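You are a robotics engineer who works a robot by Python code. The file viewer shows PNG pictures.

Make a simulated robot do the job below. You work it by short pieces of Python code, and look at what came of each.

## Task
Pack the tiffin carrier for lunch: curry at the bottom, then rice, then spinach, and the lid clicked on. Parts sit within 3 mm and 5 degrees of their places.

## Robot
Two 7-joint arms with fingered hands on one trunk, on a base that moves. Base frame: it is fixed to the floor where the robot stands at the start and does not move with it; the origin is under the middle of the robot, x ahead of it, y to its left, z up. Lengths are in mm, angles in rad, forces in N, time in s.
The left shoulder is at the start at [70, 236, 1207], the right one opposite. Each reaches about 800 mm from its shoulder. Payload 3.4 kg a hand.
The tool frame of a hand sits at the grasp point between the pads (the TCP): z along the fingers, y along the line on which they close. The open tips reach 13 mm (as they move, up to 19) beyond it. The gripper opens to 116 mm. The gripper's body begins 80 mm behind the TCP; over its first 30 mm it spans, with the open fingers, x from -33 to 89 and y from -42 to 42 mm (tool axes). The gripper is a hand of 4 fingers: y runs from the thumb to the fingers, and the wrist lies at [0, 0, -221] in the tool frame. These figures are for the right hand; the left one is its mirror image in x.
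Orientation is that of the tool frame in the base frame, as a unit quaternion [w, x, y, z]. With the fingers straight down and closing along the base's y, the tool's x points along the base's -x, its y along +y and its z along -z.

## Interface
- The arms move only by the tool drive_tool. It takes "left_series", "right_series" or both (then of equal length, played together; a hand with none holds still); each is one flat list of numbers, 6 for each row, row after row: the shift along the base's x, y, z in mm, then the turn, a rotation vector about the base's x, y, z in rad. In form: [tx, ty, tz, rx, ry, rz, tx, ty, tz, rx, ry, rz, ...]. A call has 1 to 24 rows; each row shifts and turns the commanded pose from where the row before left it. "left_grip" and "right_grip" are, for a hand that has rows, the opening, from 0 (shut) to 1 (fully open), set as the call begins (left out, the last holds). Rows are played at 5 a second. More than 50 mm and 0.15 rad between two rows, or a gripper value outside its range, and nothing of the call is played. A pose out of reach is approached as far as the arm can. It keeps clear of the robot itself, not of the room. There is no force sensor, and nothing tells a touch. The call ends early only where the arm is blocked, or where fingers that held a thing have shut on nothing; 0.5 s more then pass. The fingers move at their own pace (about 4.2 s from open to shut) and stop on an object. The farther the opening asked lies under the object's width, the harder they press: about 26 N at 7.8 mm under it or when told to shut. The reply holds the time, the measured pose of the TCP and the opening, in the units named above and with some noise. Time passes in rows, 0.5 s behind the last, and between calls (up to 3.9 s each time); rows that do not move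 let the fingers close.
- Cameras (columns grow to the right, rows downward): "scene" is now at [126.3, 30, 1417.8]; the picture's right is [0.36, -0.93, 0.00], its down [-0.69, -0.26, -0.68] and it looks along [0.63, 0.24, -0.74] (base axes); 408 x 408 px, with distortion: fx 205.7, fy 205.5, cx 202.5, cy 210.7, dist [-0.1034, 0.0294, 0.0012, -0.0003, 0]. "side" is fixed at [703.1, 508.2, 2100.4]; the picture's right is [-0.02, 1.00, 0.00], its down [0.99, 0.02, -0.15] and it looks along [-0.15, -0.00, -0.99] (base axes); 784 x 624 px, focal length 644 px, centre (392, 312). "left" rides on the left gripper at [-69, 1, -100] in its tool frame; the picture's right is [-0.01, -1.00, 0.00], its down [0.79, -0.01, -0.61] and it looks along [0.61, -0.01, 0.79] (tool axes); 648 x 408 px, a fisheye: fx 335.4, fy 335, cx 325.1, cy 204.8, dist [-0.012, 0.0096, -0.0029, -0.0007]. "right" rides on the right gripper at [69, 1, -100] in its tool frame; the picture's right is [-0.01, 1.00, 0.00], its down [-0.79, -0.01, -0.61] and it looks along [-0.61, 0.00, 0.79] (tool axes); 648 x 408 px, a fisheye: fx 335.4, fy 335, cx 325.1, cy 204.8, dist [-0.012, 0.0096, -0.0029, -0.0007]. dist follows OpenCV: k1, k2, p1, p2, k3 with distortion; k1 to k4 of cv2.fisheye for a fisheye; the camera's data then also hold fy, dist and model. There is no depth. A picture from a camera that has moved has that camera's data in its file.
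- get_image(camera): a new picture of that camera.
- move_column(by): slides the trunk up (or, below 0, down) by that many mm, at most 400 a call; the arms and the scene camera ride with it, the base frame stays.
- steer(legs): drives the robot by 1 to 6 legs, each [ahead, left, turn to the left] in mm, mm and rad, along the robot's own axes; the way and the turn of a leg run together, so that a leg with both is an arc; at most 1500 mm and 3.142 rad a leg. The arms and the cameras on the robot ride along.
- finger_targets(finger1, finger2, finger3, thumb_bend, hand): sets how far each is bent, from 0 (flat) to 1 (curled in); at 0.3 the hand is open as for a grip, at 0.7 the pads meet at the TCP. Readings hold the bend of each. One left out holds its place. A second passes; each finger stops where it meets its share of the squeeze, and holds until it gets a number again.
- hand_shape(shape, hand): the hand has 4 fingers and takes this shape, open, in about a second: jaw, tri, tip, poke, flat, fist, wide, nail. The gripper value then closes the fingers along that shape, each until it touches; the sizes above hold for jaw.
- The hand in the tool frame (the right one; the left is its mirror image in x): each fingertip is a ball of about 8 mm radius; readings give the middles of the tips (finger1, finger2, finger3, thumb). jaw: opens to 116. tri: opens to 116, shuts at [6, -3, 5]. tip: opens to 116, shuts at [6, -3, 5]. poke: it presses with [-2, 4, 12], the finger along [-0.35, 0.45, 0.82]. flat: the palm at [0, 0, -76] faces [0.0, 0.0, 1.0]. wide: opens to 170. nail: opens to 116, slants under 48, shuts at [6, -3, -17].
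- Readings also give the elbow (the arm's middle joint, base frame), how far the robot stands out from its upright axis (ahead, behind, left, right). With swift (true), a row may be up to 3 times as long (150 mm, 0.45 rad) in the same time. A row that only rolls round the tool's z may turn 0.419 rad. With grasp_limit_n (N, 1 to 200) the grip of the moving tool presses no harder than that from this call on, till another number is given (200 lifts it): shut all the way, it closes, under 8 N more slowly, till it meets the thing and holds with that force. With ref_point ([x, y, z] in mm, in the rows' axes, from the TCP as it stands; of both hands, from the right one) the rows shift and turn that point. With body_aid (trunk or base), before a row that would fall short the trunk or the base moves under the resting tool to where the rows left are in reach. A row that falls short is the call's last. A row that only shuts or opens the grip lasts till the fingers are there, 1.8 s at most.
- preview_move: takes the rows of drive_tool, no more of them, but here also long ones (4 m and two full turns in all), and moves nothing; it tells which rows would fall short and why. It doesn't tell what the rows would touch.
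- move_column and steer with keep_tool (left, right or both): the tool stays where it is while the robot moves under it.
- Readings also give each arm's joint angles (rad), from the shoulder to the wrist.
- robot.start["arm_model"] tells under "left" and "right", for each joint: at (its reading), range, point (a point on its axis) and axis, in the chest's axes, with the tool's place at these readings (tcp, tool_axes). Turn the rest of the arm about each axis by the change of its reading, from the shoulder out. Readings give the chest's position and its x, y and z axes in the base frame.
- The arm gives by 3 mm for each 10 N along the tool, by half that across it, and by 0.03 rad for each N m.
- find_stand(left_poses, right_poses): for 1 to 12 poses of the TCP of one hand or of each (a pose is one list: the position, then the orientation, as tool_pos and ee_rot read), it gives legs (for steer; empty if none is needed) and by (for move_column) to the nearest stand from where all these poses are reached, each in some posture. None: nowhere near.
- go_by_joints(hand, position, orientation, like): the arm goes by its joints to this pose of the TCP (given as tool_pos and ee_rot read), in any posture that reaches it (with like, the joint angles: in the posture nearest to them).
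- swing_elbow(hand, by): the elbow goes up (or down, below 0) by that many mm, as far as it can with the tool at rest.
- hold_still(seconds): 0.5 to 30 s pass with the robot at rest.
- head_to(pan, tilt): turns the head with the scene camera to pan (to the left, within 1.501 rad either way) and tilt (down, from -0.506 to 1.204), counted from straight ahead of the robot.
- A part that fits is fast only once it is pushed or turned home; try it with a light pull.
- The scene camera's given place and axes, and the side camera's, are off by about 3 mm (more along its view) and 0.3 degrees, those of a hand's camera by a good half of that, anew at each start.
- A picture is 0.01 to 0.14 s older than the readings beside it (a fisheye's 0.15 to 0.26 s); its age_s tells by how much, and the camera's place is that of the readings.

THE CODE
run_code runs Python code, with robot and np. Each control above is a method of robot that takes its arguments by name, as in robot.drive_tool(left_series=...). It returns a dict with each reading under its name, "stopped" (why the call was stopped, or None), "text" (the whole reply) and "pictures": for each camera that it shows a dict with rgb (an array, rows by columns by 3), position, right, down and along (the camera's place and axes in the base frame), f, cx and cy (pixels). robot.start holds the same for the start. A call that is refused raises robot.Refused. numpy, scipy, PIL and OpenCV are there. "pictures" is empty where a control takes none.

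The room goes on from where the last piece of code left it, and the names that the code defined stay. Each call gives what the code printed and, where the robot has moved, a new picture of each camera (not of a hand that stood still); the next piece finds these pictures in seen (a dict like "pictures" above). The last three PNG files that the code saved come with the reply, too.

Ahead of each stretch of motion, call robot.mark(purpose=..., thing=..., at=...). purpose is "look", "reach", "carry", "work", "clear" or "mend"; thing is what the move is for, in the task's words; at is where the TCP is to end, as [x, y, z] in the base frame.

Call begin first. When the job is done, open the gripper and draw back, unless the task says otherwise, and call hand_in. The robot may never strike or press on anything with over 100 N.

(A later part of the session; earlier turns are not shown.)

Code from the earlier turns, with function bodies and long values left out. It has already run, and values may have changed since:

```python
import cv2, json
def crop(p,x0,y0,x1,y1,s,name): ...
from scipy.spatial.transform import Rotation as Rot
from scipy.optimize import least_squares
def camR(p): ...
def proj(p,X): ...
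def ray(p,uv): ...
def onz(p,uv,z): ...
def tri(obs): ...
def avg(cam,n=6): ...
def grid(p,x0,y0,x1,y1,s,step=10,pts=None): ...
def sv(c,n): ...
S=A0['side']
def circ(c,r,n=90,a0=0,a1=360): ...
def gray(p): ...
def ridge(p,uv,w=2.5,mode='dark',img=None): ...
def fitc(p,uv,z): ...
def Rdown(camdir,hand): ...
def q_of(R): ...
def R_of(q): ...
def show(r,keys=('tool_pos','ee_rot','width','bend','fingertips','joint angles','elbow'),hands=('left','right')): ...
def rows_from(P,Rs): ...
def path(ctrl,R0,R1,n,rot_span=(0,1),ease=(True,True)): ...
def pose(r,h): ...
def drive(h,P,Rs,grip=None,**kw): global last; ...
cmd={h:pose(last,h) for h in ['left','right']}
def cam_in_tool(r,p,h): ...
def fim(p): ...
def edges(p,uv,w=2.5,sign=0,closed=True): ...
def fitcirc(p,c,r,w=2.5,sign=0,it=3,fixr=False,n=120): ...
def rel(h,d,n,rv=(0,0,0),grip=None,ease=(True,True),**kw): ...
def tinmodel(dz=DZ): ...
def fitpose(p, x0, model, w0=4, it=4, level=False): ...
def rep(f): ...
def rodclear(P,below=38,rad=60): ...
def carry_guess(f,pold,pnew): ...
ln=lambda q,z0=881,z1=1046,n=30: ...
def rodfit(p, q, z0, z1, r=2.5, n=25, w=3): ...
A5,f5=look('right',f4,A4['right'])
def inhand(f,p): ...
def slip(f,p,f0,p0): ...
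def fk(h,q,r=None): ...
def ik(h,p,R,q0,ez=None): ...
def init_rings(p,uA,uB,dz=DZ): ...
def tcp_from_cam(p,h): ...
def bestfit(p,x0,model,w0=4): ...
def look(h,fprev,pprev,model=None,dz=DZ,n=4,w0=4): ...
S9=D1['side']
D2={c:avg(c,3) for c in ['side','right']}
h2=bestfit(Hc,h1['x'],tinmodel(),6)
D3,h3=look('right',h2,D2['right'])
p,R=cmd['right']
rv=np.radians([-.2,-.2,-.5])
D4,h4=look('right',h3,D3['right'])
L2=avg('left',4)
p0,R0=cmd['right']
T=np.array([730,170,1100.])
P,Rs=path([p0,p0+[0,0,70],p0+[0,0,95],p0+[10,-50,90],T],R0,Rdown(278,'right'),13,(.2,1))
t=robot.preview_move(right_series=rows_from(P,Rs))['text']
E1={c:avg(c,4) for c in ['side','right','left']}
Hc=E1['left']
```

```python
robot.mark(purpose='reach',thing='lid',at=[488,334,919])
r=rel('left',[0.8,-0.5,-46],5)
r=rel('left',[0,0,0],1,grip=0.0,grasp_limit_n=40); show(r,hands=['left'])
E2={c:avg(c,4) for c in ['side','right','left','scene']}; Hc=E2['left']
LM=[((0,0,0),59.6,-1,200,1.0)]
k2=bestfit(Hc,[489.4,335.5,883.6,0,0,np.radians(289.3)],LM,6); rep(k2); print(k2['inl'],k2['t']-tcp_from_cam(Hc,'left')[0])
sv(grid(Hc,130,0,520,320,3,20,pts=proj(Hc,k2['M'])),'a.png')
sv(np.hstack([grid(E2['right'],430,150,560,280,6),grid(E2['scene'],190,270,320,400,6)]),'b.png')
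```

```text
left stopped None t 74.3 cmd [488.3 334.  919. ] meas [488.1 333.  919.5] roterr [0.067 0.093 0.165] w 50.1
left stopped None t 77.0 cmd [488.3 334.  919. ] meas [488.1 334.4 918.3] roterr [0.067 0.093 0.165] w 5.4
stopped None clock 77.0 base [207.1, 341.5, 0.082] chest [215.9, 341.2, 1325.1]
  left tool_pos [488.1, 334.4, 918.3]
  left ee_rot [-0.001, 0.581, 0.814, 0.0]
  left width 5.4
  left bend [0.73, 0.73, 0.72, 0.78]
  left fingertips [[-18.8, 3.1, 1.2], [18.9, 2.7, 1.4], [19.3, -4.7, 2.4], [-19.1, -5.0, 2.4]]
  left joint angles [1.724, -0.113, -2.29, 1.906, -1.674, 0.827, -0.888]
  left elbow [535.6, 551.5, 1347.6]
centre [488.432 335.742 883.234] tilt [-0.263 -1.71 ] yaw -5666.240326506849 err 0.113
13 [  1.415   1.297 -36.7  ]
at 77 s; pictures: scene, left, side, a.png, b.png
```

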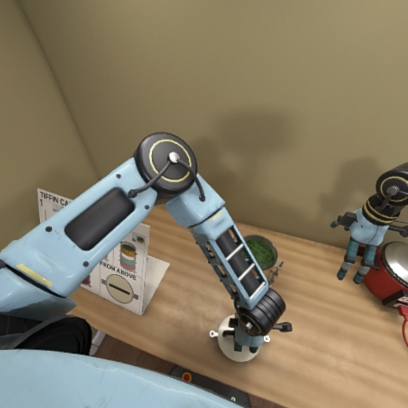

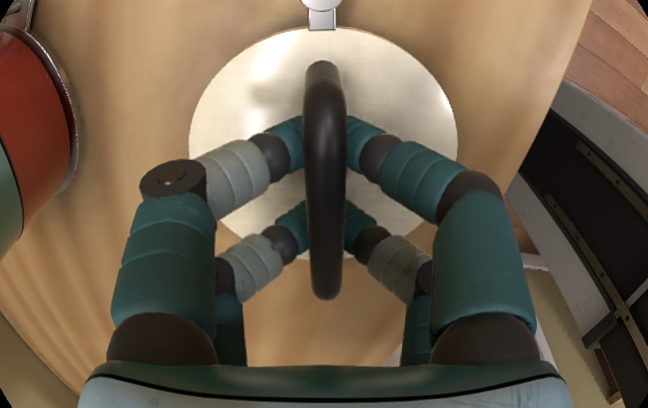

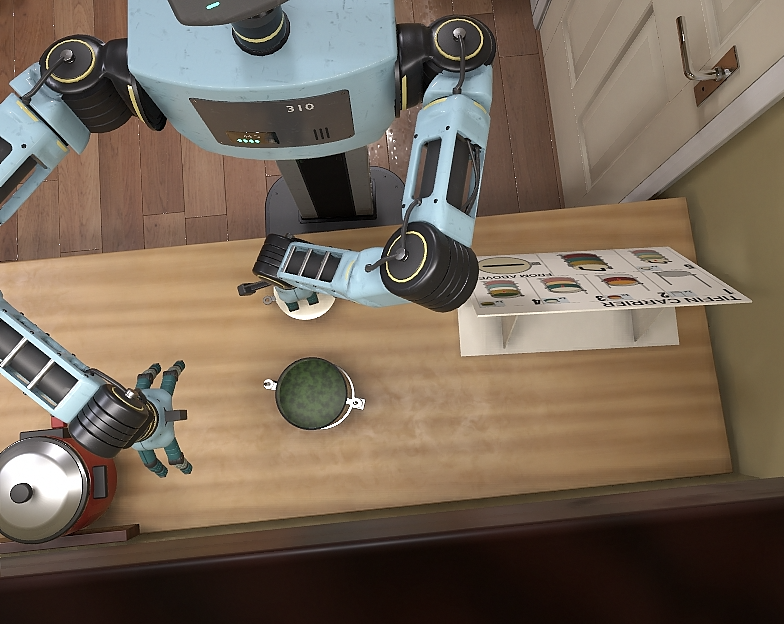

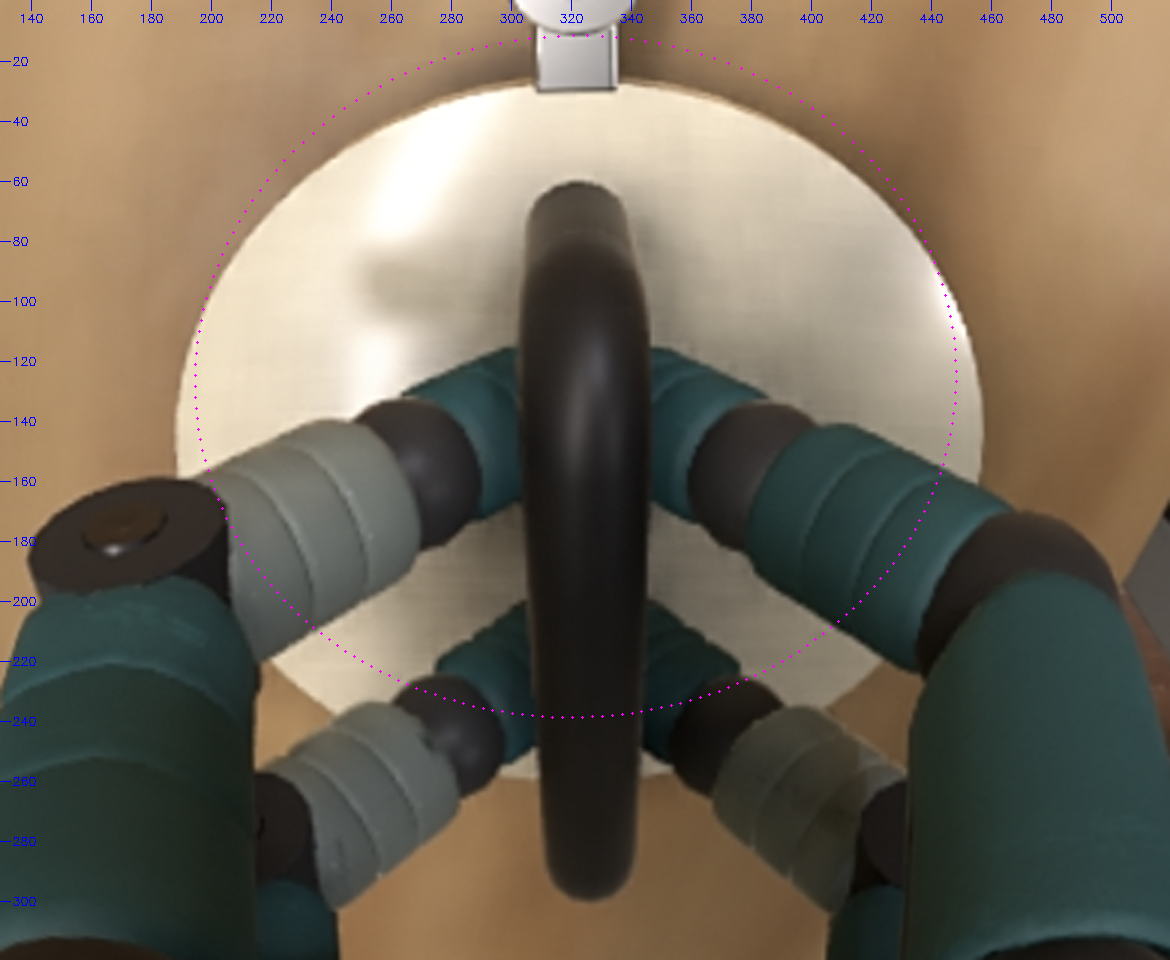

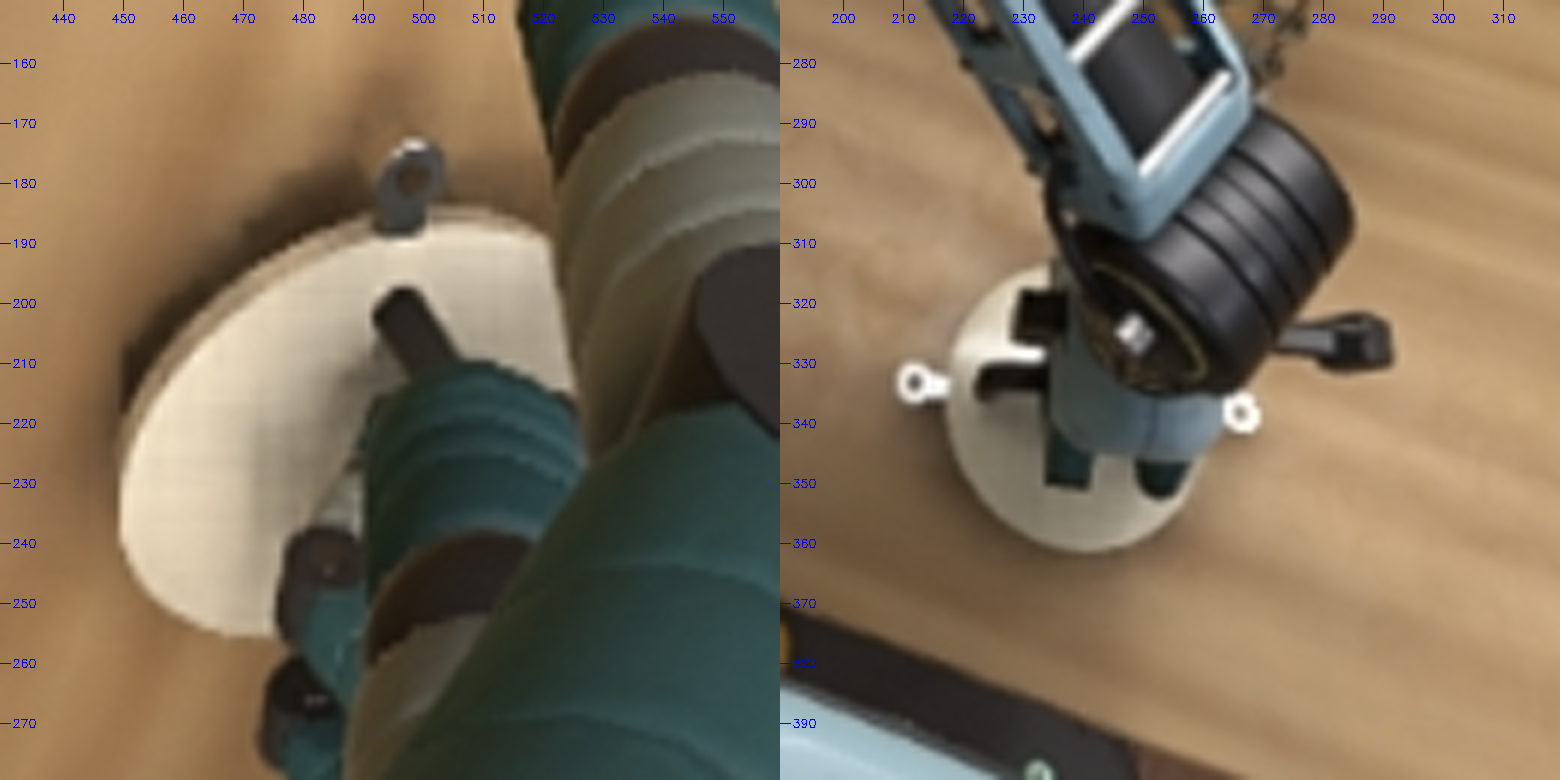

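```python
def fitlid(p,uvs):
    o=p['position']
    def solve(uv,x0):
        D=np.array([ray(p,q)[1] for q in uv])
        def res(x):
            R=Rot.from_rotvec([x[3],x[4],0]); ol=R.inv().apply(o-x[:3]); Dl=R.inv().apply(D); Q=ol+Dl*(-ol[2]/Dl[:,2])[:,None]
            return np.linalg.norm(Q[:,:2],axis=1)-59.6
        f=least_squares(res,x0,loss='cauchy',f_scale=.15 if len(uv)>20 else 50); return f.x,np.median(np.abs(f.fun))
    t=tcp_from_cam(p,'left')[0]
    x,e=solve(uvs,[t[0],t[1],t[2]-30,0,0])
    for w in (3,2,1.6):
        R=Rot.from_rotvec([x[3],x[4],0]); E=edges(p,proj(p,R.apply(circ((0,0,0),59.6,240))+x[:3]),w,-1); x,e=solve(E,x)
    R=Rot.from_rotvec([x[3],x[4],0]); M=R.apply(circ((0,0,0),59.6,120))+x[:3]
    print('lid',x[:3],'tilt',np.degrees(x[3:]),'err',round(e,3),len(E),'rel tcp',x[:3]-t)
    return dict(t=x[:3],R=R,M=M,uv=proj(p,M)[::8])
k2=fitlid(Hc,np.array([(188,145),(200,95),(240,50),(300,28),(360,30),(420,60),(457,145),(420,227),(225,227),(300,258.5),(350,258.5)],float))
print(onz(Hc,(321.8,29.5),k2['t'][2]+1)-k2['t'],onz(Hc,(321.3,10),k2['t'][2]+1)-k2['t'])
for h in (30,34,38):
    z=k2['t'][2]+h; a=onz(Hc,(324.2,120),z); b=onz(Hc,(325.7,280),z); print(h,a-k2['t'],b-k2['t'],np.degrees(np.arctan2(*(a-b)[1::-1])),np.linalg.norm(onz(Hc,(302.3,125),z)-onz(Hc,(346.3,125),z)),np.linalg.norm((onz(Hc,(325.7,284),z)-k2['t'])[:2]))
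print('foot',np.linalg.norm(onz(Hc,(322,76.5),k2['t'][2])-k2['t']))
sv(grid(Hc,130,0,520,320,3,20,pts=proj(Hc,k2['M'])),'a.png')
```

```text
lid [486.285 339.941 896.158] tilt [-1.08  -1.733] err 0.056 147 rel tcp [ -0.732   5.497 -23.776]
[ 20.036 -54.991   1.   ] [ 22.61  -61.794   1.   ]
30 [ 11.319 -32.886  30.   ] [-13.686  36.095  30.   ] -70.07491537755327 13.341247293230769 41.39551651020928
34 [ 11.882 -34.484  34.   ] [-12.056  31.553  34.   ] -70.07491537755325 12.771974210921542 36.45179200383027
38 [ 12.445 -36.082  38.   ] [-10.426  27.012  38.   ] -70.07491537755328 12.202701128612262 31.508307419983794
foot 40.189444227238674
at 77 s; pictures: a.png
```

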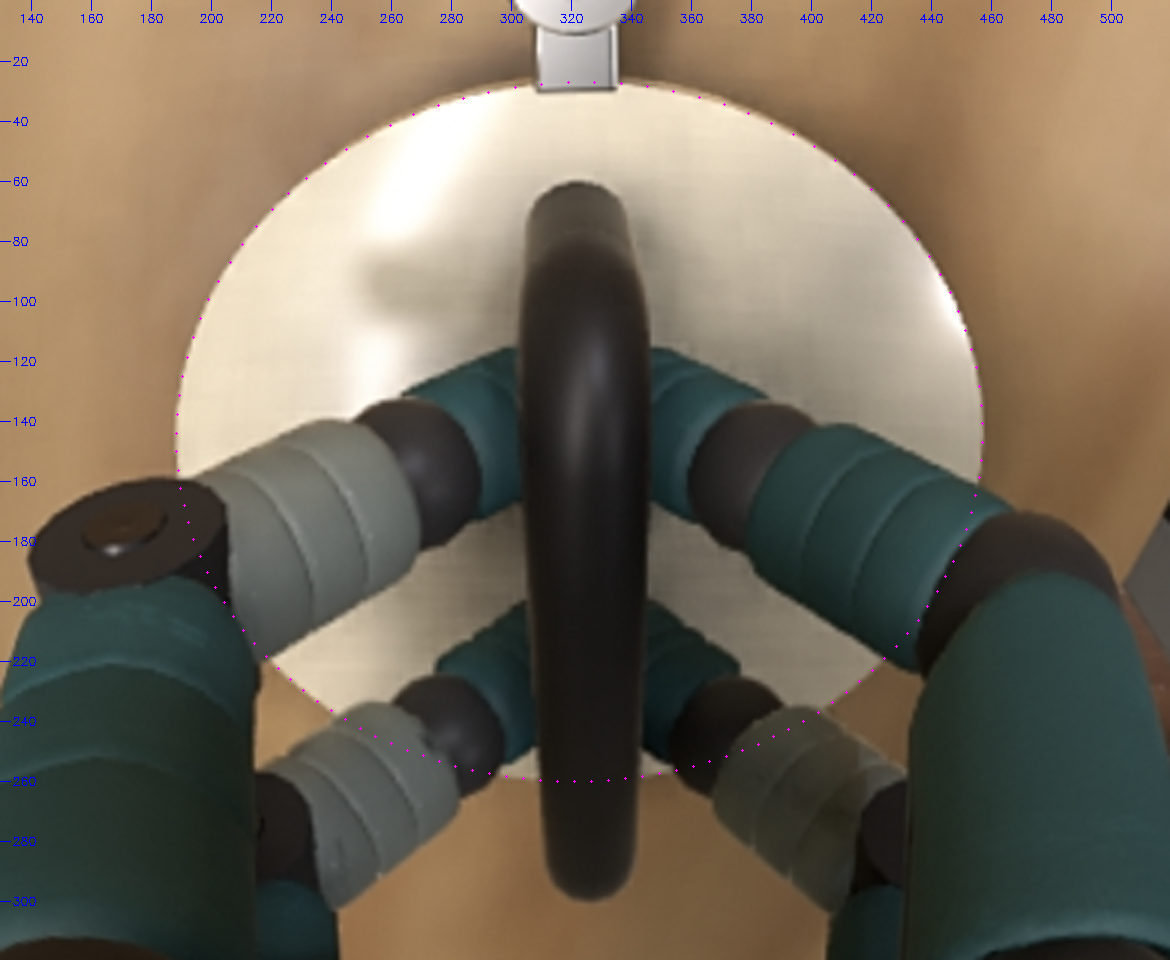

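```python
p0,R0=cmd['left']; T=np.array([683.2,368.9,1079])
R1=Rot.from_euler('z',-30.85,degrees=True)*Rot.from_rotvec(np.radians([.95,1.4,0]))*R0
P,Rs=path([p0,p0+[0,0,150],p0+[10,2,230],T+[0,0,70],T+[0,0,60],T],R0,R1,17,(.08,.8))
print(P[-9:],rodclear(P,34,83))
t=robot.preview_move(left_series=rows_from(P,Rs))['text']; print(t); assert 'every row' in t
robot.mark(purpose='carry',thing='lid',at=[683,369,1058])
r=drive('left',P,Rs); show(r,hands=['left'])
E3={c:avg(c,4) for c in ['side','right','left','scene']}; Hc=E3['left']
k3=fitlid(Hc,k2['uv'])
sv(grid(Hc,130,0,520,320,3,20,pts=proj(Hc,k3['M'])),'a.png')
sv(np.hstack([grid(E3['right'],270,240,420,380,5),grid(E1['right'],270,240,420,380,5)]),'b.png')
sv(np.hstack([grid(E3['side'],335,385,375,420,13,5),grid(E1['side'],335,385,375,420,13,5),cv2.resize(grid(E3['scene'],220,215,300,285,6),(520,455))]),'c.png')
```

```text
[[ 549.285  344.993 1105.934]
 [ 572.774  349.197 1119.363]
 [ 598.271  353.754 1128.266]
 [ 624.898  358.508 1132.554]
 [ 651.773  363.301 1131.018]
 [ 675.192  367.474 1118.445]
 [ 682.419  368.761 1099.538]
 [ 683.176  368.896 1085.856]
 [ 683.2    368.9   1079.   ]] 0.0
every row is in reach
left fingertips at the last pose, as now bent (base frame): [[683.0, 349.0, 1077.0], [690.0, 387.0, 1077.0], [682.0, 388.0, 1077.0], [674.0, 351.0, 1077.0]]
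left stopped None t 81.0 cmd [ 683.2  368.9 1079. ] meas [ 682.5  368.5 1079. ] roterr [0.108 0.169 0.123] w 3.7
stopped None clock 81.0 base [207.1, 341.5, 0.082] chest [215.8, 342.0, 1327.4]
  left tool_pos [682.5, 368.5, 1079.0]
  left ee_rot [-0.016, 0.777, 0.63, 0.003]
  left width 3.7
  left bend [0.73, 0.73, 0.72, 0.77]
  left fingertips [[-18.8, 2.8, 2.0], [18.9, 2.7, 1.4], [18.8, -3.9, 2.7], [-19.1, -5.0, 2.4]]
  left joint angles [1.824, 0.127, -1.965, 1.424, -1.257, 1.295, -2.232]
  left elbow [530.1, 614.0, 1384.5]
lid [ 683.181  375.787 1056.485] tilt [-1.154  0.961] err 0.069 112 rel tcp [  1.203   5.36  -22.363]
at 81 s; pictures: scene, left, side, a.png, b.png, c.png
```

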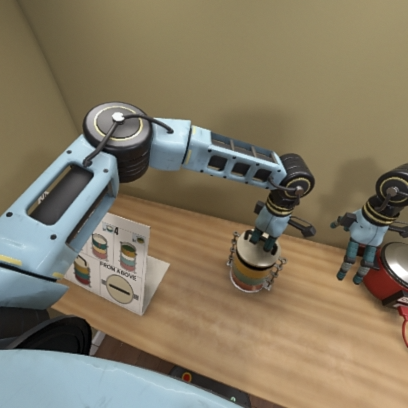

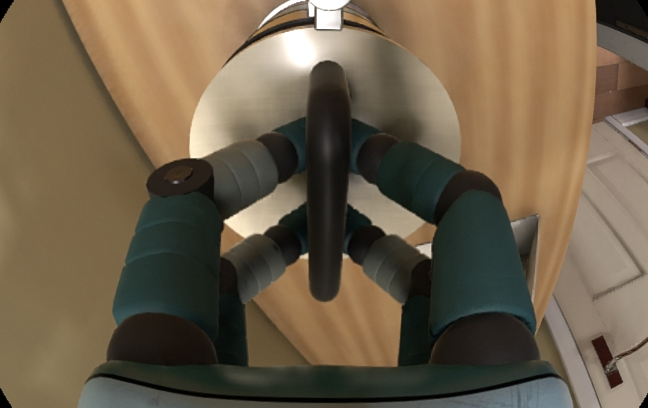

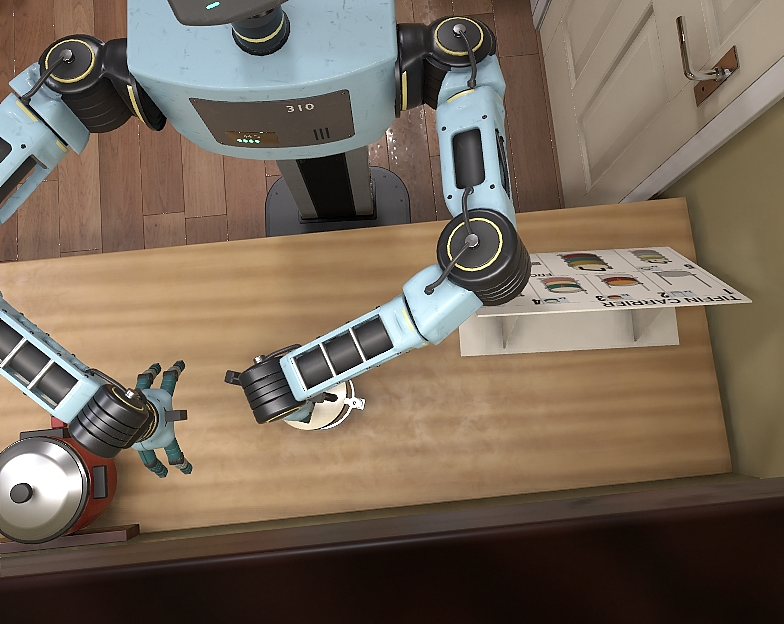

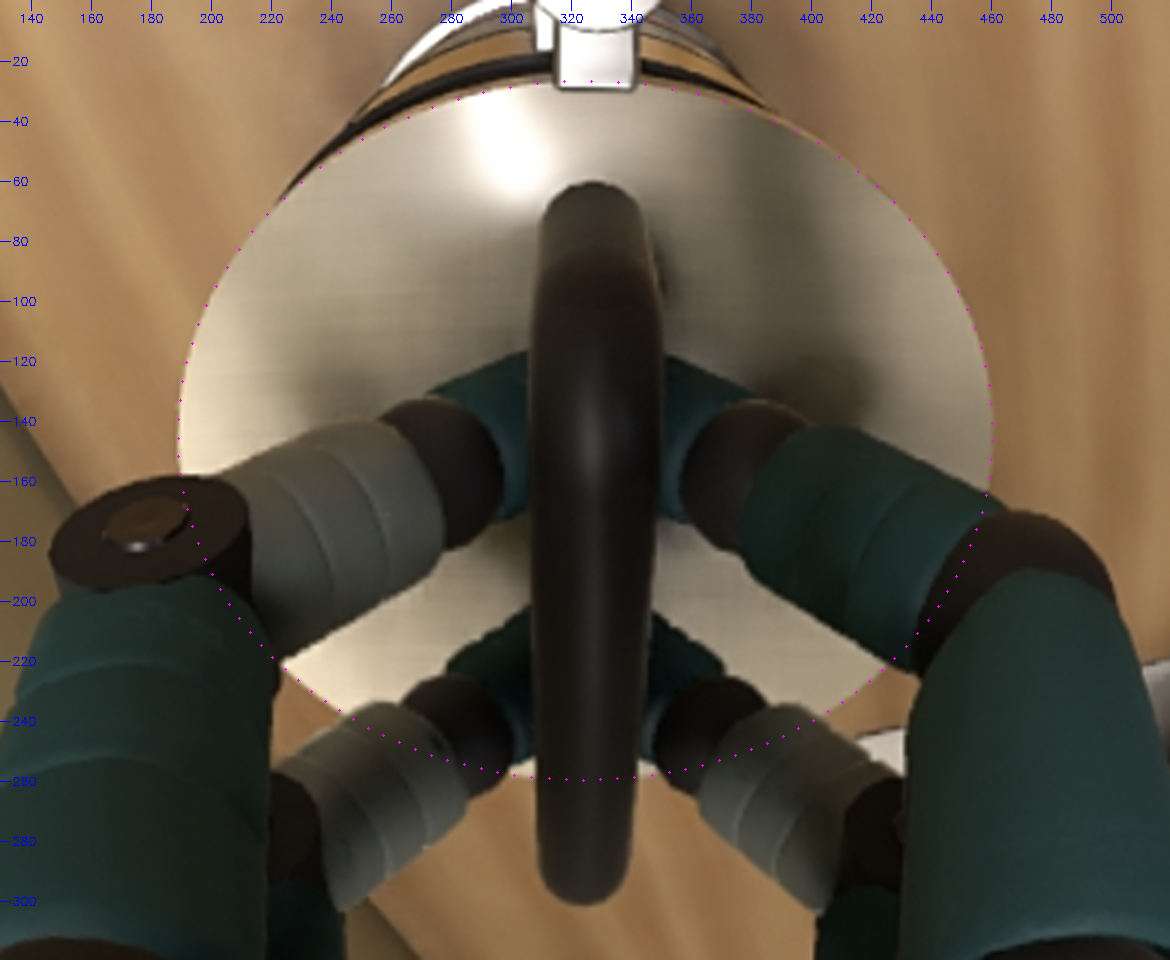

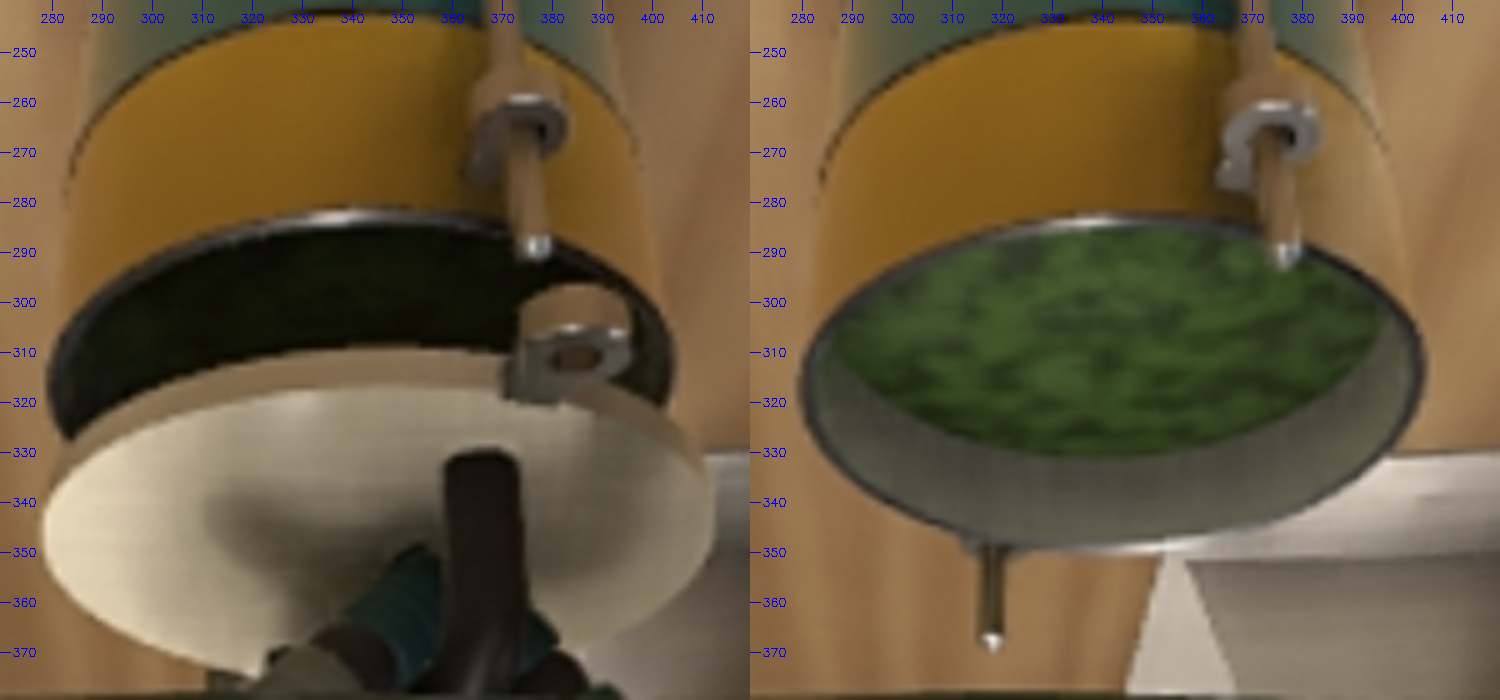

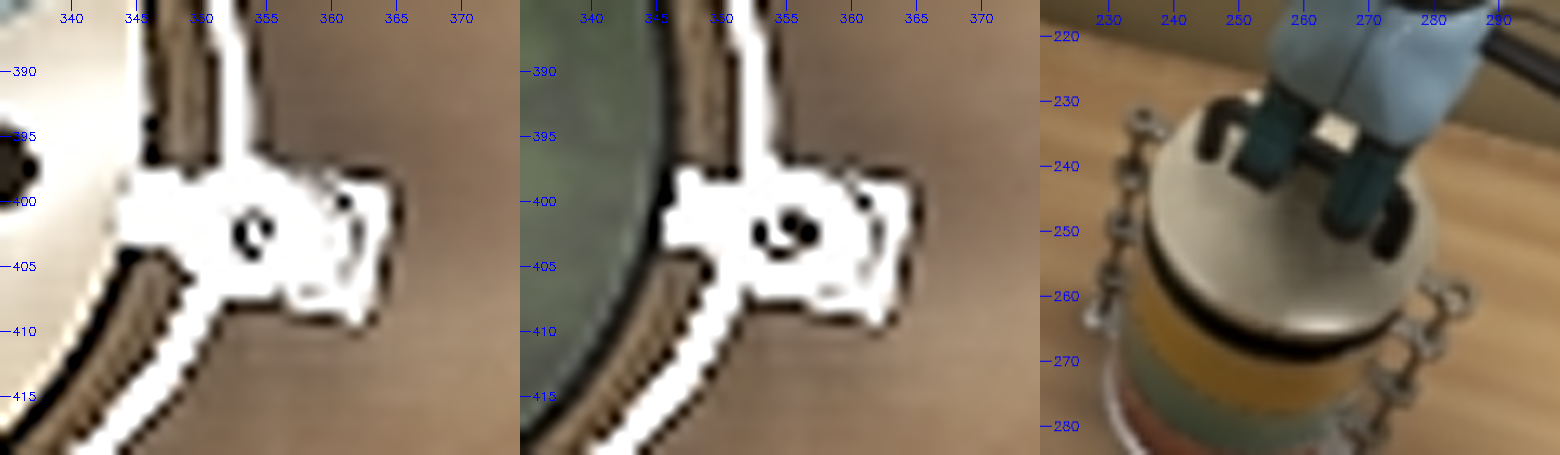

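```python
def ony(p,uv,y):
    o,d=ray(p,uv); return o+d*(y-o[1])/d[1]
def fitdisc(p,x0,sg,r=59.6,a0=0,a1=360,level=False,fixz=False):
    o=p['position']; x=np.array(x0,float)
    for w in (5,3,2,1.6):
        R=Rot.from_rotvec([x[3],x[4],0]); uv=proj(p,R.apply(circ((0,0,0),r,240))+x[:3])
        E=edges(p,uv,w,sg); E=E[E[:,1]<375] if p.get('model')=='fisheye' else E
        D=np.array([ray(p,q)[1] for q in E])
        def res(x):
            R=Rot.from_rotvec([x[3],x[4],0]); ol=R.inv().apply(o-x[:3]); Dl=R.inv().apply(D); Q=ol+Dl*(-ol[2]/Dl[:,2])[:,None]
            e=np.linalg.norm(Q[:,:2],axis=1)-r
            return np.r_[e,np.repeat(x[3:]*1e2,40)] if level else e
        f=least_squares(res,x,loss='cauchy',f_scale=.2); x=f.x
    print('disc',x[:3],np.degrees(x[3:]),round(np.median(np.abs(f.fun)),3),len(E))
    return x,Rot.from_rotvec([x[3],x[4],0]).apply(circ((0,0,0),r,120))+x[:3]
Rc=E3['right']
tip=ony(Rc,(376.7,289.7),301.5); print('tip',tip,'spinach ring',ony(Rc,(374.5,264.7),301.5))
for y in (301.5,302.5,303.5): print('ring top',ony(Rc,(384.8,310.8),y))
xr,M1=fitdisc(E1['right'],[684,374.5,1027,0,0],1)
xl,M2=fitdisc(Rc,[*(xr[:2]+[-2,0.5]),1059,0,0],-1)
a=onz(Hc,(328.2,120),1056.5+33); b=onz(Hc,(324.2,280),1056.5+33); print('yaw',np.degrees(np.arctan2(*(a-b)[1::-1]))%360)
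print('bracket lid',onz(Hc,(327.7,29),1058.5),'bracket spinach left edge',onz(Hc,(308,15),1016.5),'lid left edge',onz(Hc,(314,29),1058.5))
sv(np.hstack([grid(Rc,270,240,420,380,5,pts=proj(Rc,M2)),grid(E1['right'],270,240,420,380,5,pts=proj(E1['right'],M1))]),'b.png')
```

```text
tip [ 673.171  301.5   1042.537] spinach ring [ 672.272  301.5   1016.271]
ring top [ 668.976  301.5   1062.173]
ring top [ 668.623  302.5   1061.467]
ring top [ 668.269  303.5   1060.761]
disc [ 686.921  373.972 1026.171] [ 0.368 -0.044] 0.166 204
disc [ 685.536  372.089 1060.444] [-0.984  1.075] 0.136 180
yaw 257.5338921510155
bracket lid [ 670.647  318.35  1058.5  ] bracket spinach left edge [ 678.236  316.253 1016.5  ] lid left edge [ 675.237  317.383 1058.5  ]
at 81 s; pictures: b.png
```

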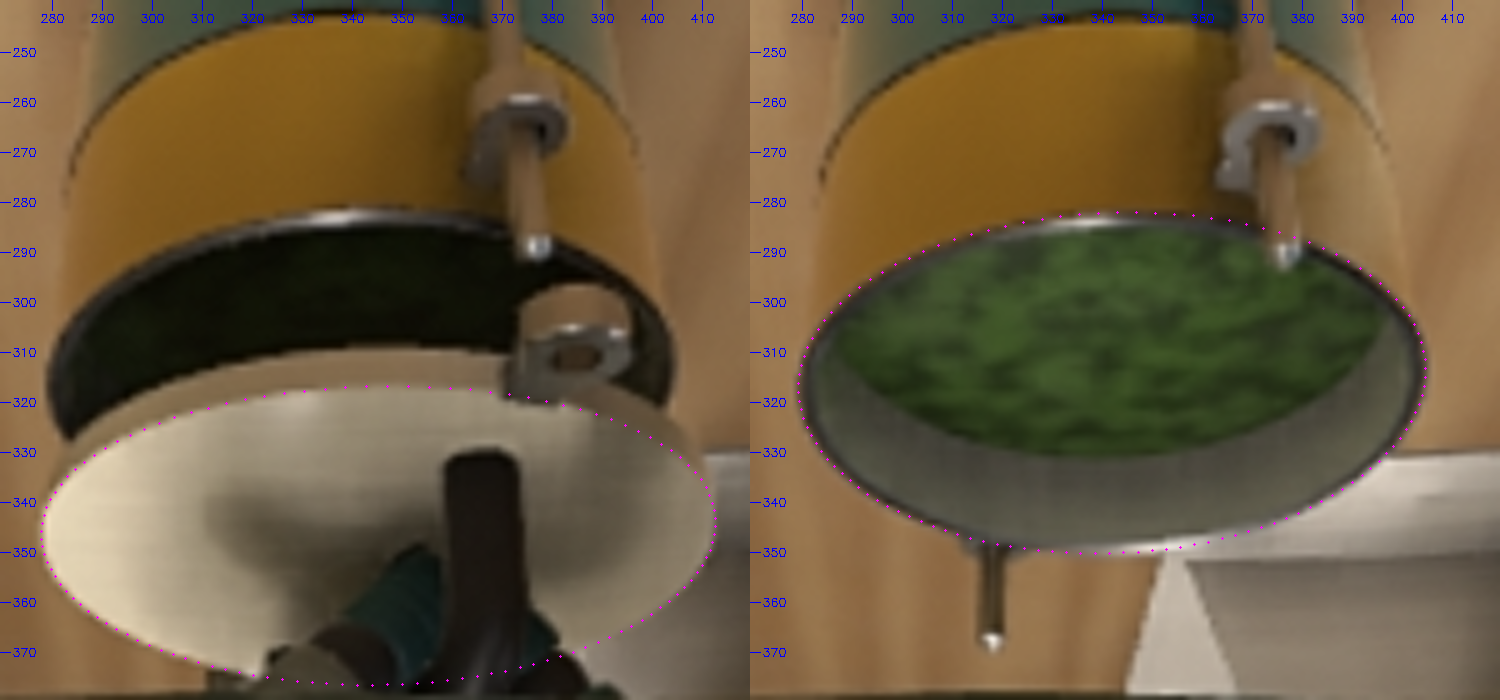

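```python
r=rel('left',[2.1,-1.0,-6],3,rv=(1.1,-1.1,1.45))
def lidlook(kprev):
    E={c:avg(c,4) for c in ['side','right','left','scene']}
    k=fitlid(E['left'],kprev['uv'])
    sv(grid(E['left'],130,0,520,320,3,20,pts=proj(E['left'],k['M'])),'a.png')
    sv(grid(E['right'],270,240,420,380,8),'b.png')
    sv(np.hstack([grid(E['side'],335,385,375,420,13,5),grid(E1['side'],335,385,375,420,13,5),cv2.resize(grid(E['scene'],220,215,300,285,6),(520,455))]),'c.png')
    return E,k
E4,k4=lidlook(k3)
```

```text
left stopped None t 82.1 cmd [ 685.3  367.9 1073. ] meas [ 685.4  368.  1073.4] roterr [0.041 0.166 0.032] w 3.7
lid [ 687.167  374.626 1051.698] tilt [-0.137 -0.381] err 0.056 116 rel tcp [  1.618   5.772 -22.271]
at 82 s; pictures: scene, left, side, a.png, b.png, c.png
```

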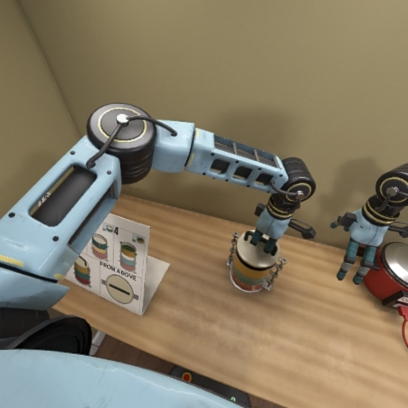

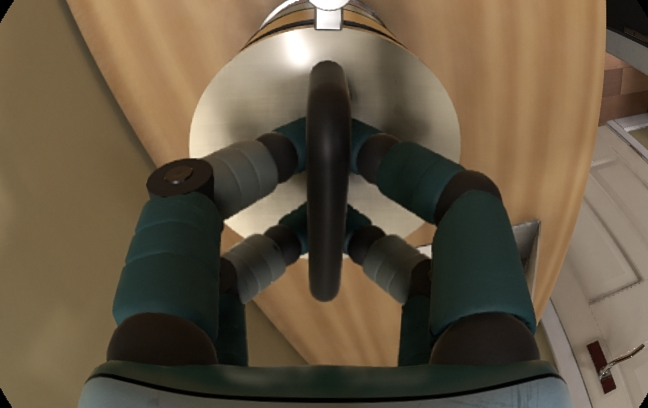

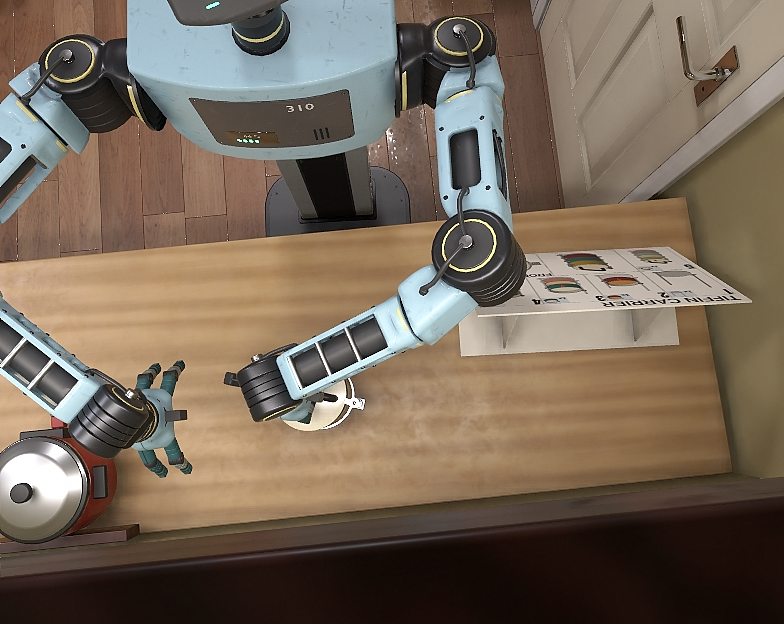

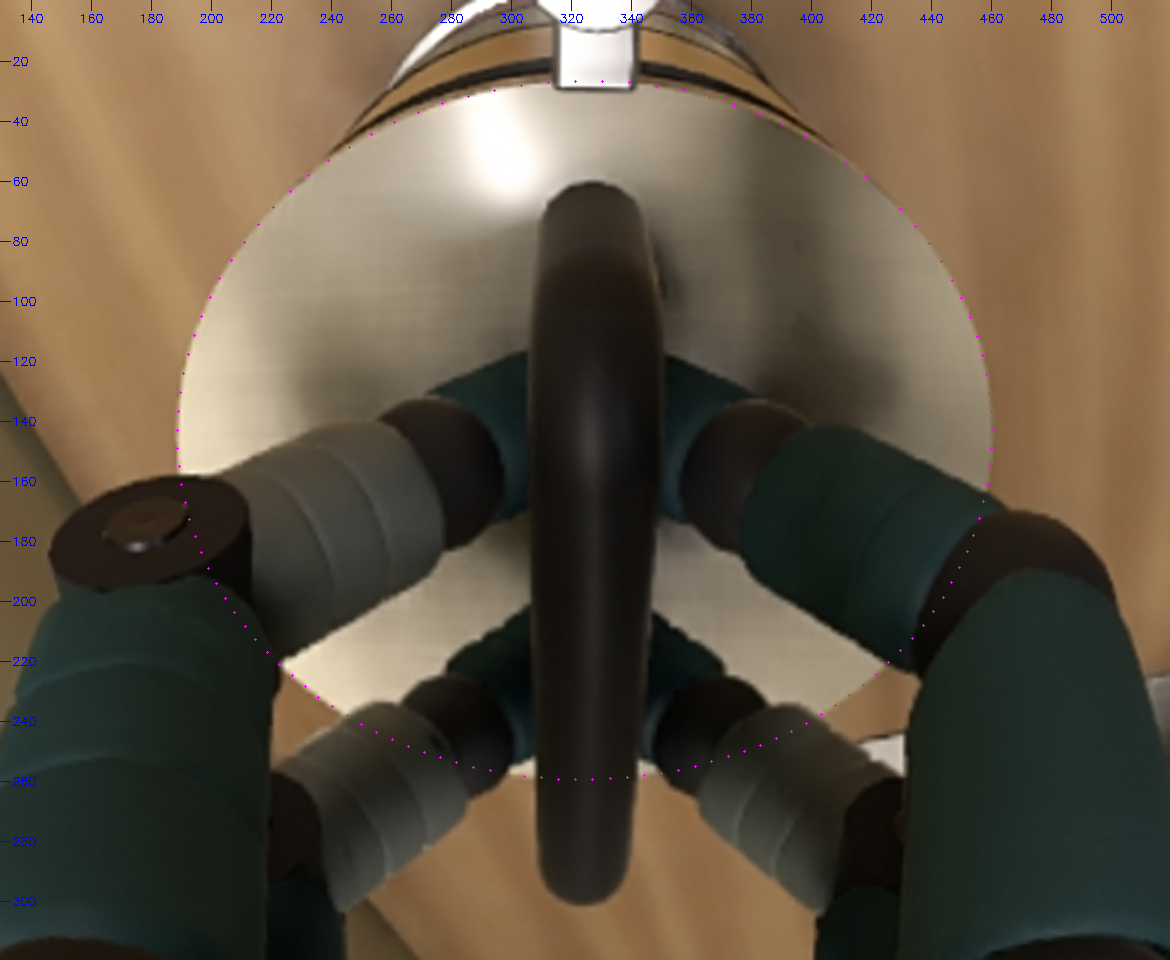

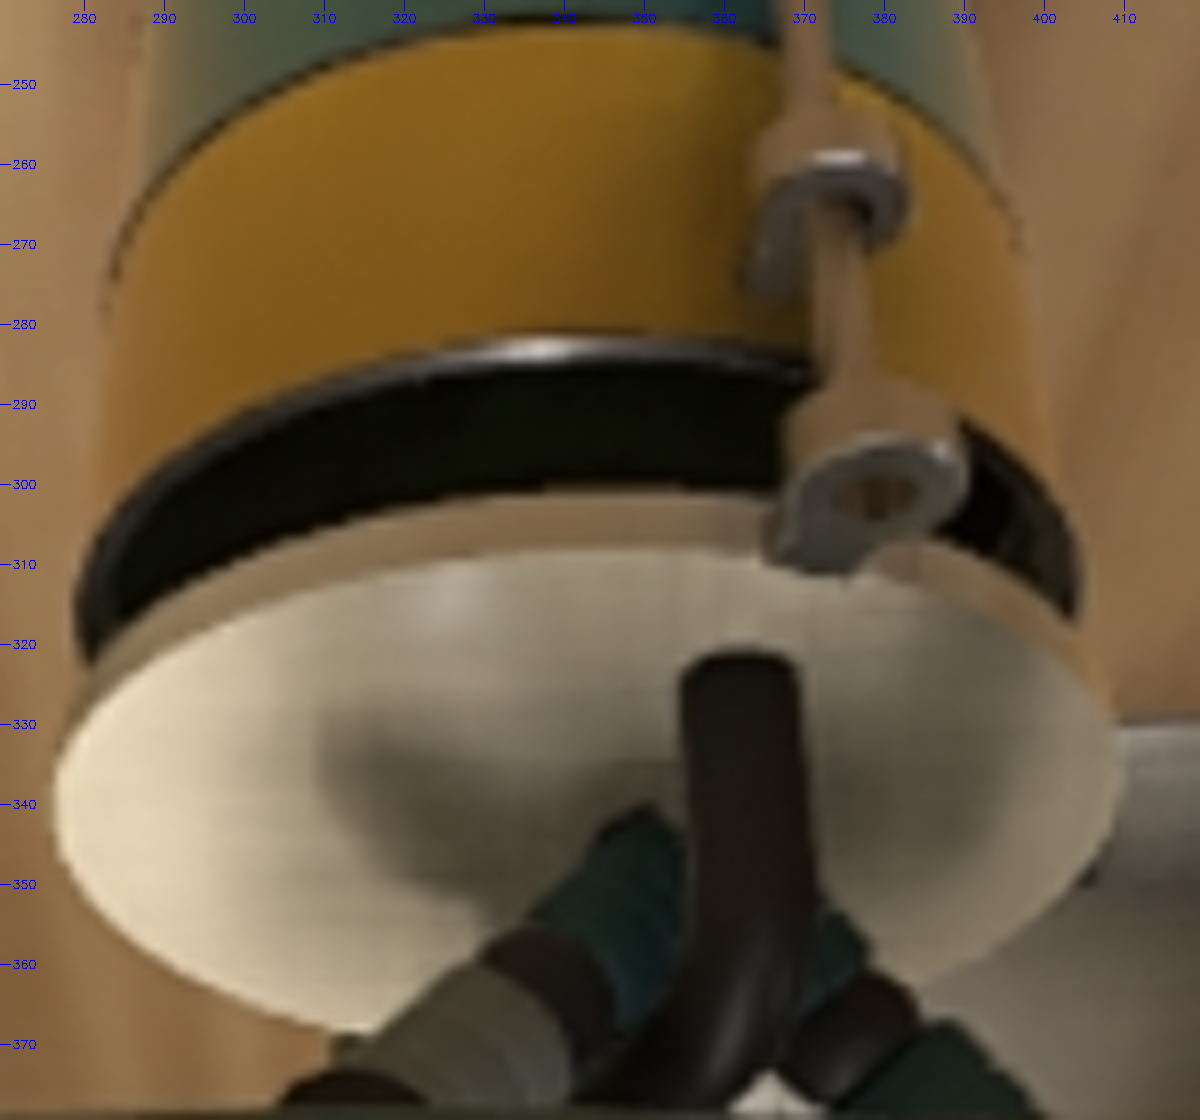

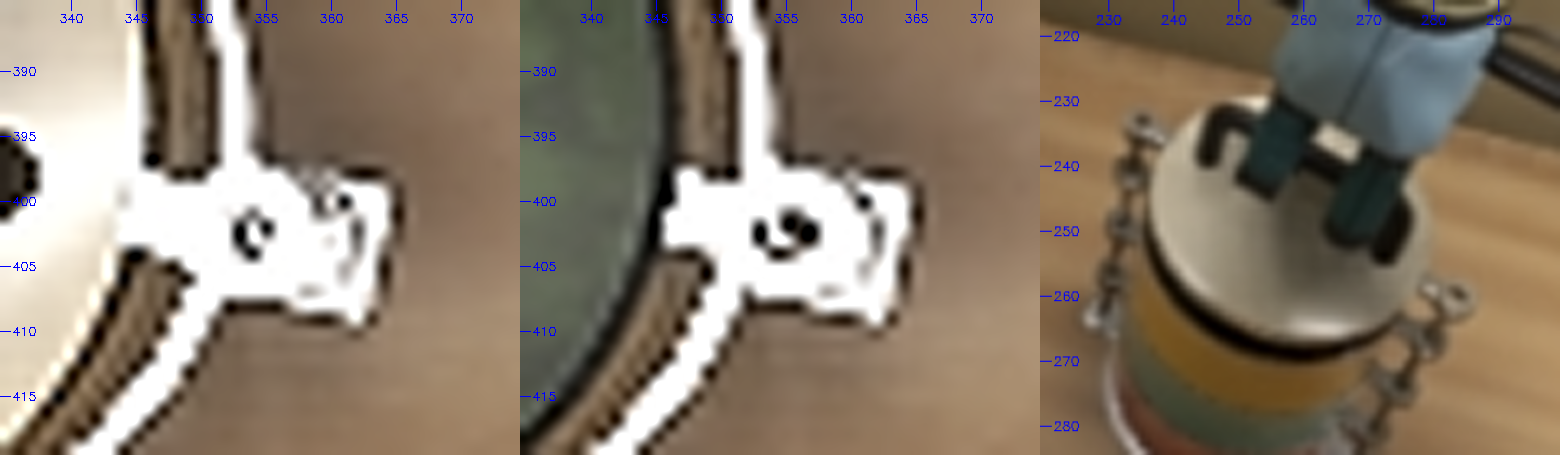

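```python
print(ony(E4['right'],(379,301.3),301.5),ony(E4['right'],(343,300.7),315),ony(E4['right'],(343,307.7),315),ony(E4['right'],(341,281.2),315))
r=rel('left',[0,0,-19.5],6)
E5,k5=lidlook(k4); show(r,hands=['left'])
```

```text
[ 672.471  301.5   1053.625] [ 697.096  315.    1045.066] [ 697.305  315.    1051.829] [ 698.116  315.    1025.237]
left stopped None t 84.0 cmd [ 685.3  367.9 1053.5] meas [ 684.2  367.7 1053.4] roterr [ 0.028  0.006 -0.06 ] w 3.9
lid [ 684.822  374.602 1031.871] tilt [-3.442 -0.883] err 0.082 93 rel tcp [  2.238   6.299 -21.978]
stopped None clock 84.0 base [207.1, 341.5, 0.082] chest [215.4, 342.0, 1327.4]
  left tool_pos [684.2, 367.7, 1053.4]
  left ee_rot [-0.016, 0.769, 0.638, 0.017]
  left width 3.9
  left bend [0.73, 0.72, 0.72, 0.77]
  left fingertips [[-19.1, 3.9, 1.4], [18.7, 4.4, 2.0], [18.8, -3.9, 2.7], [-19.2, -6.6, 2.2]]
  left joint angles [1.785, 0.099, -2.002, 1.412, -1.307, 1.251, -2.185]
  left elbow [532.1, 606.1, 1373.8]
at 84 s; pictures: scene, left, side, a.png, b.png, c.png
```

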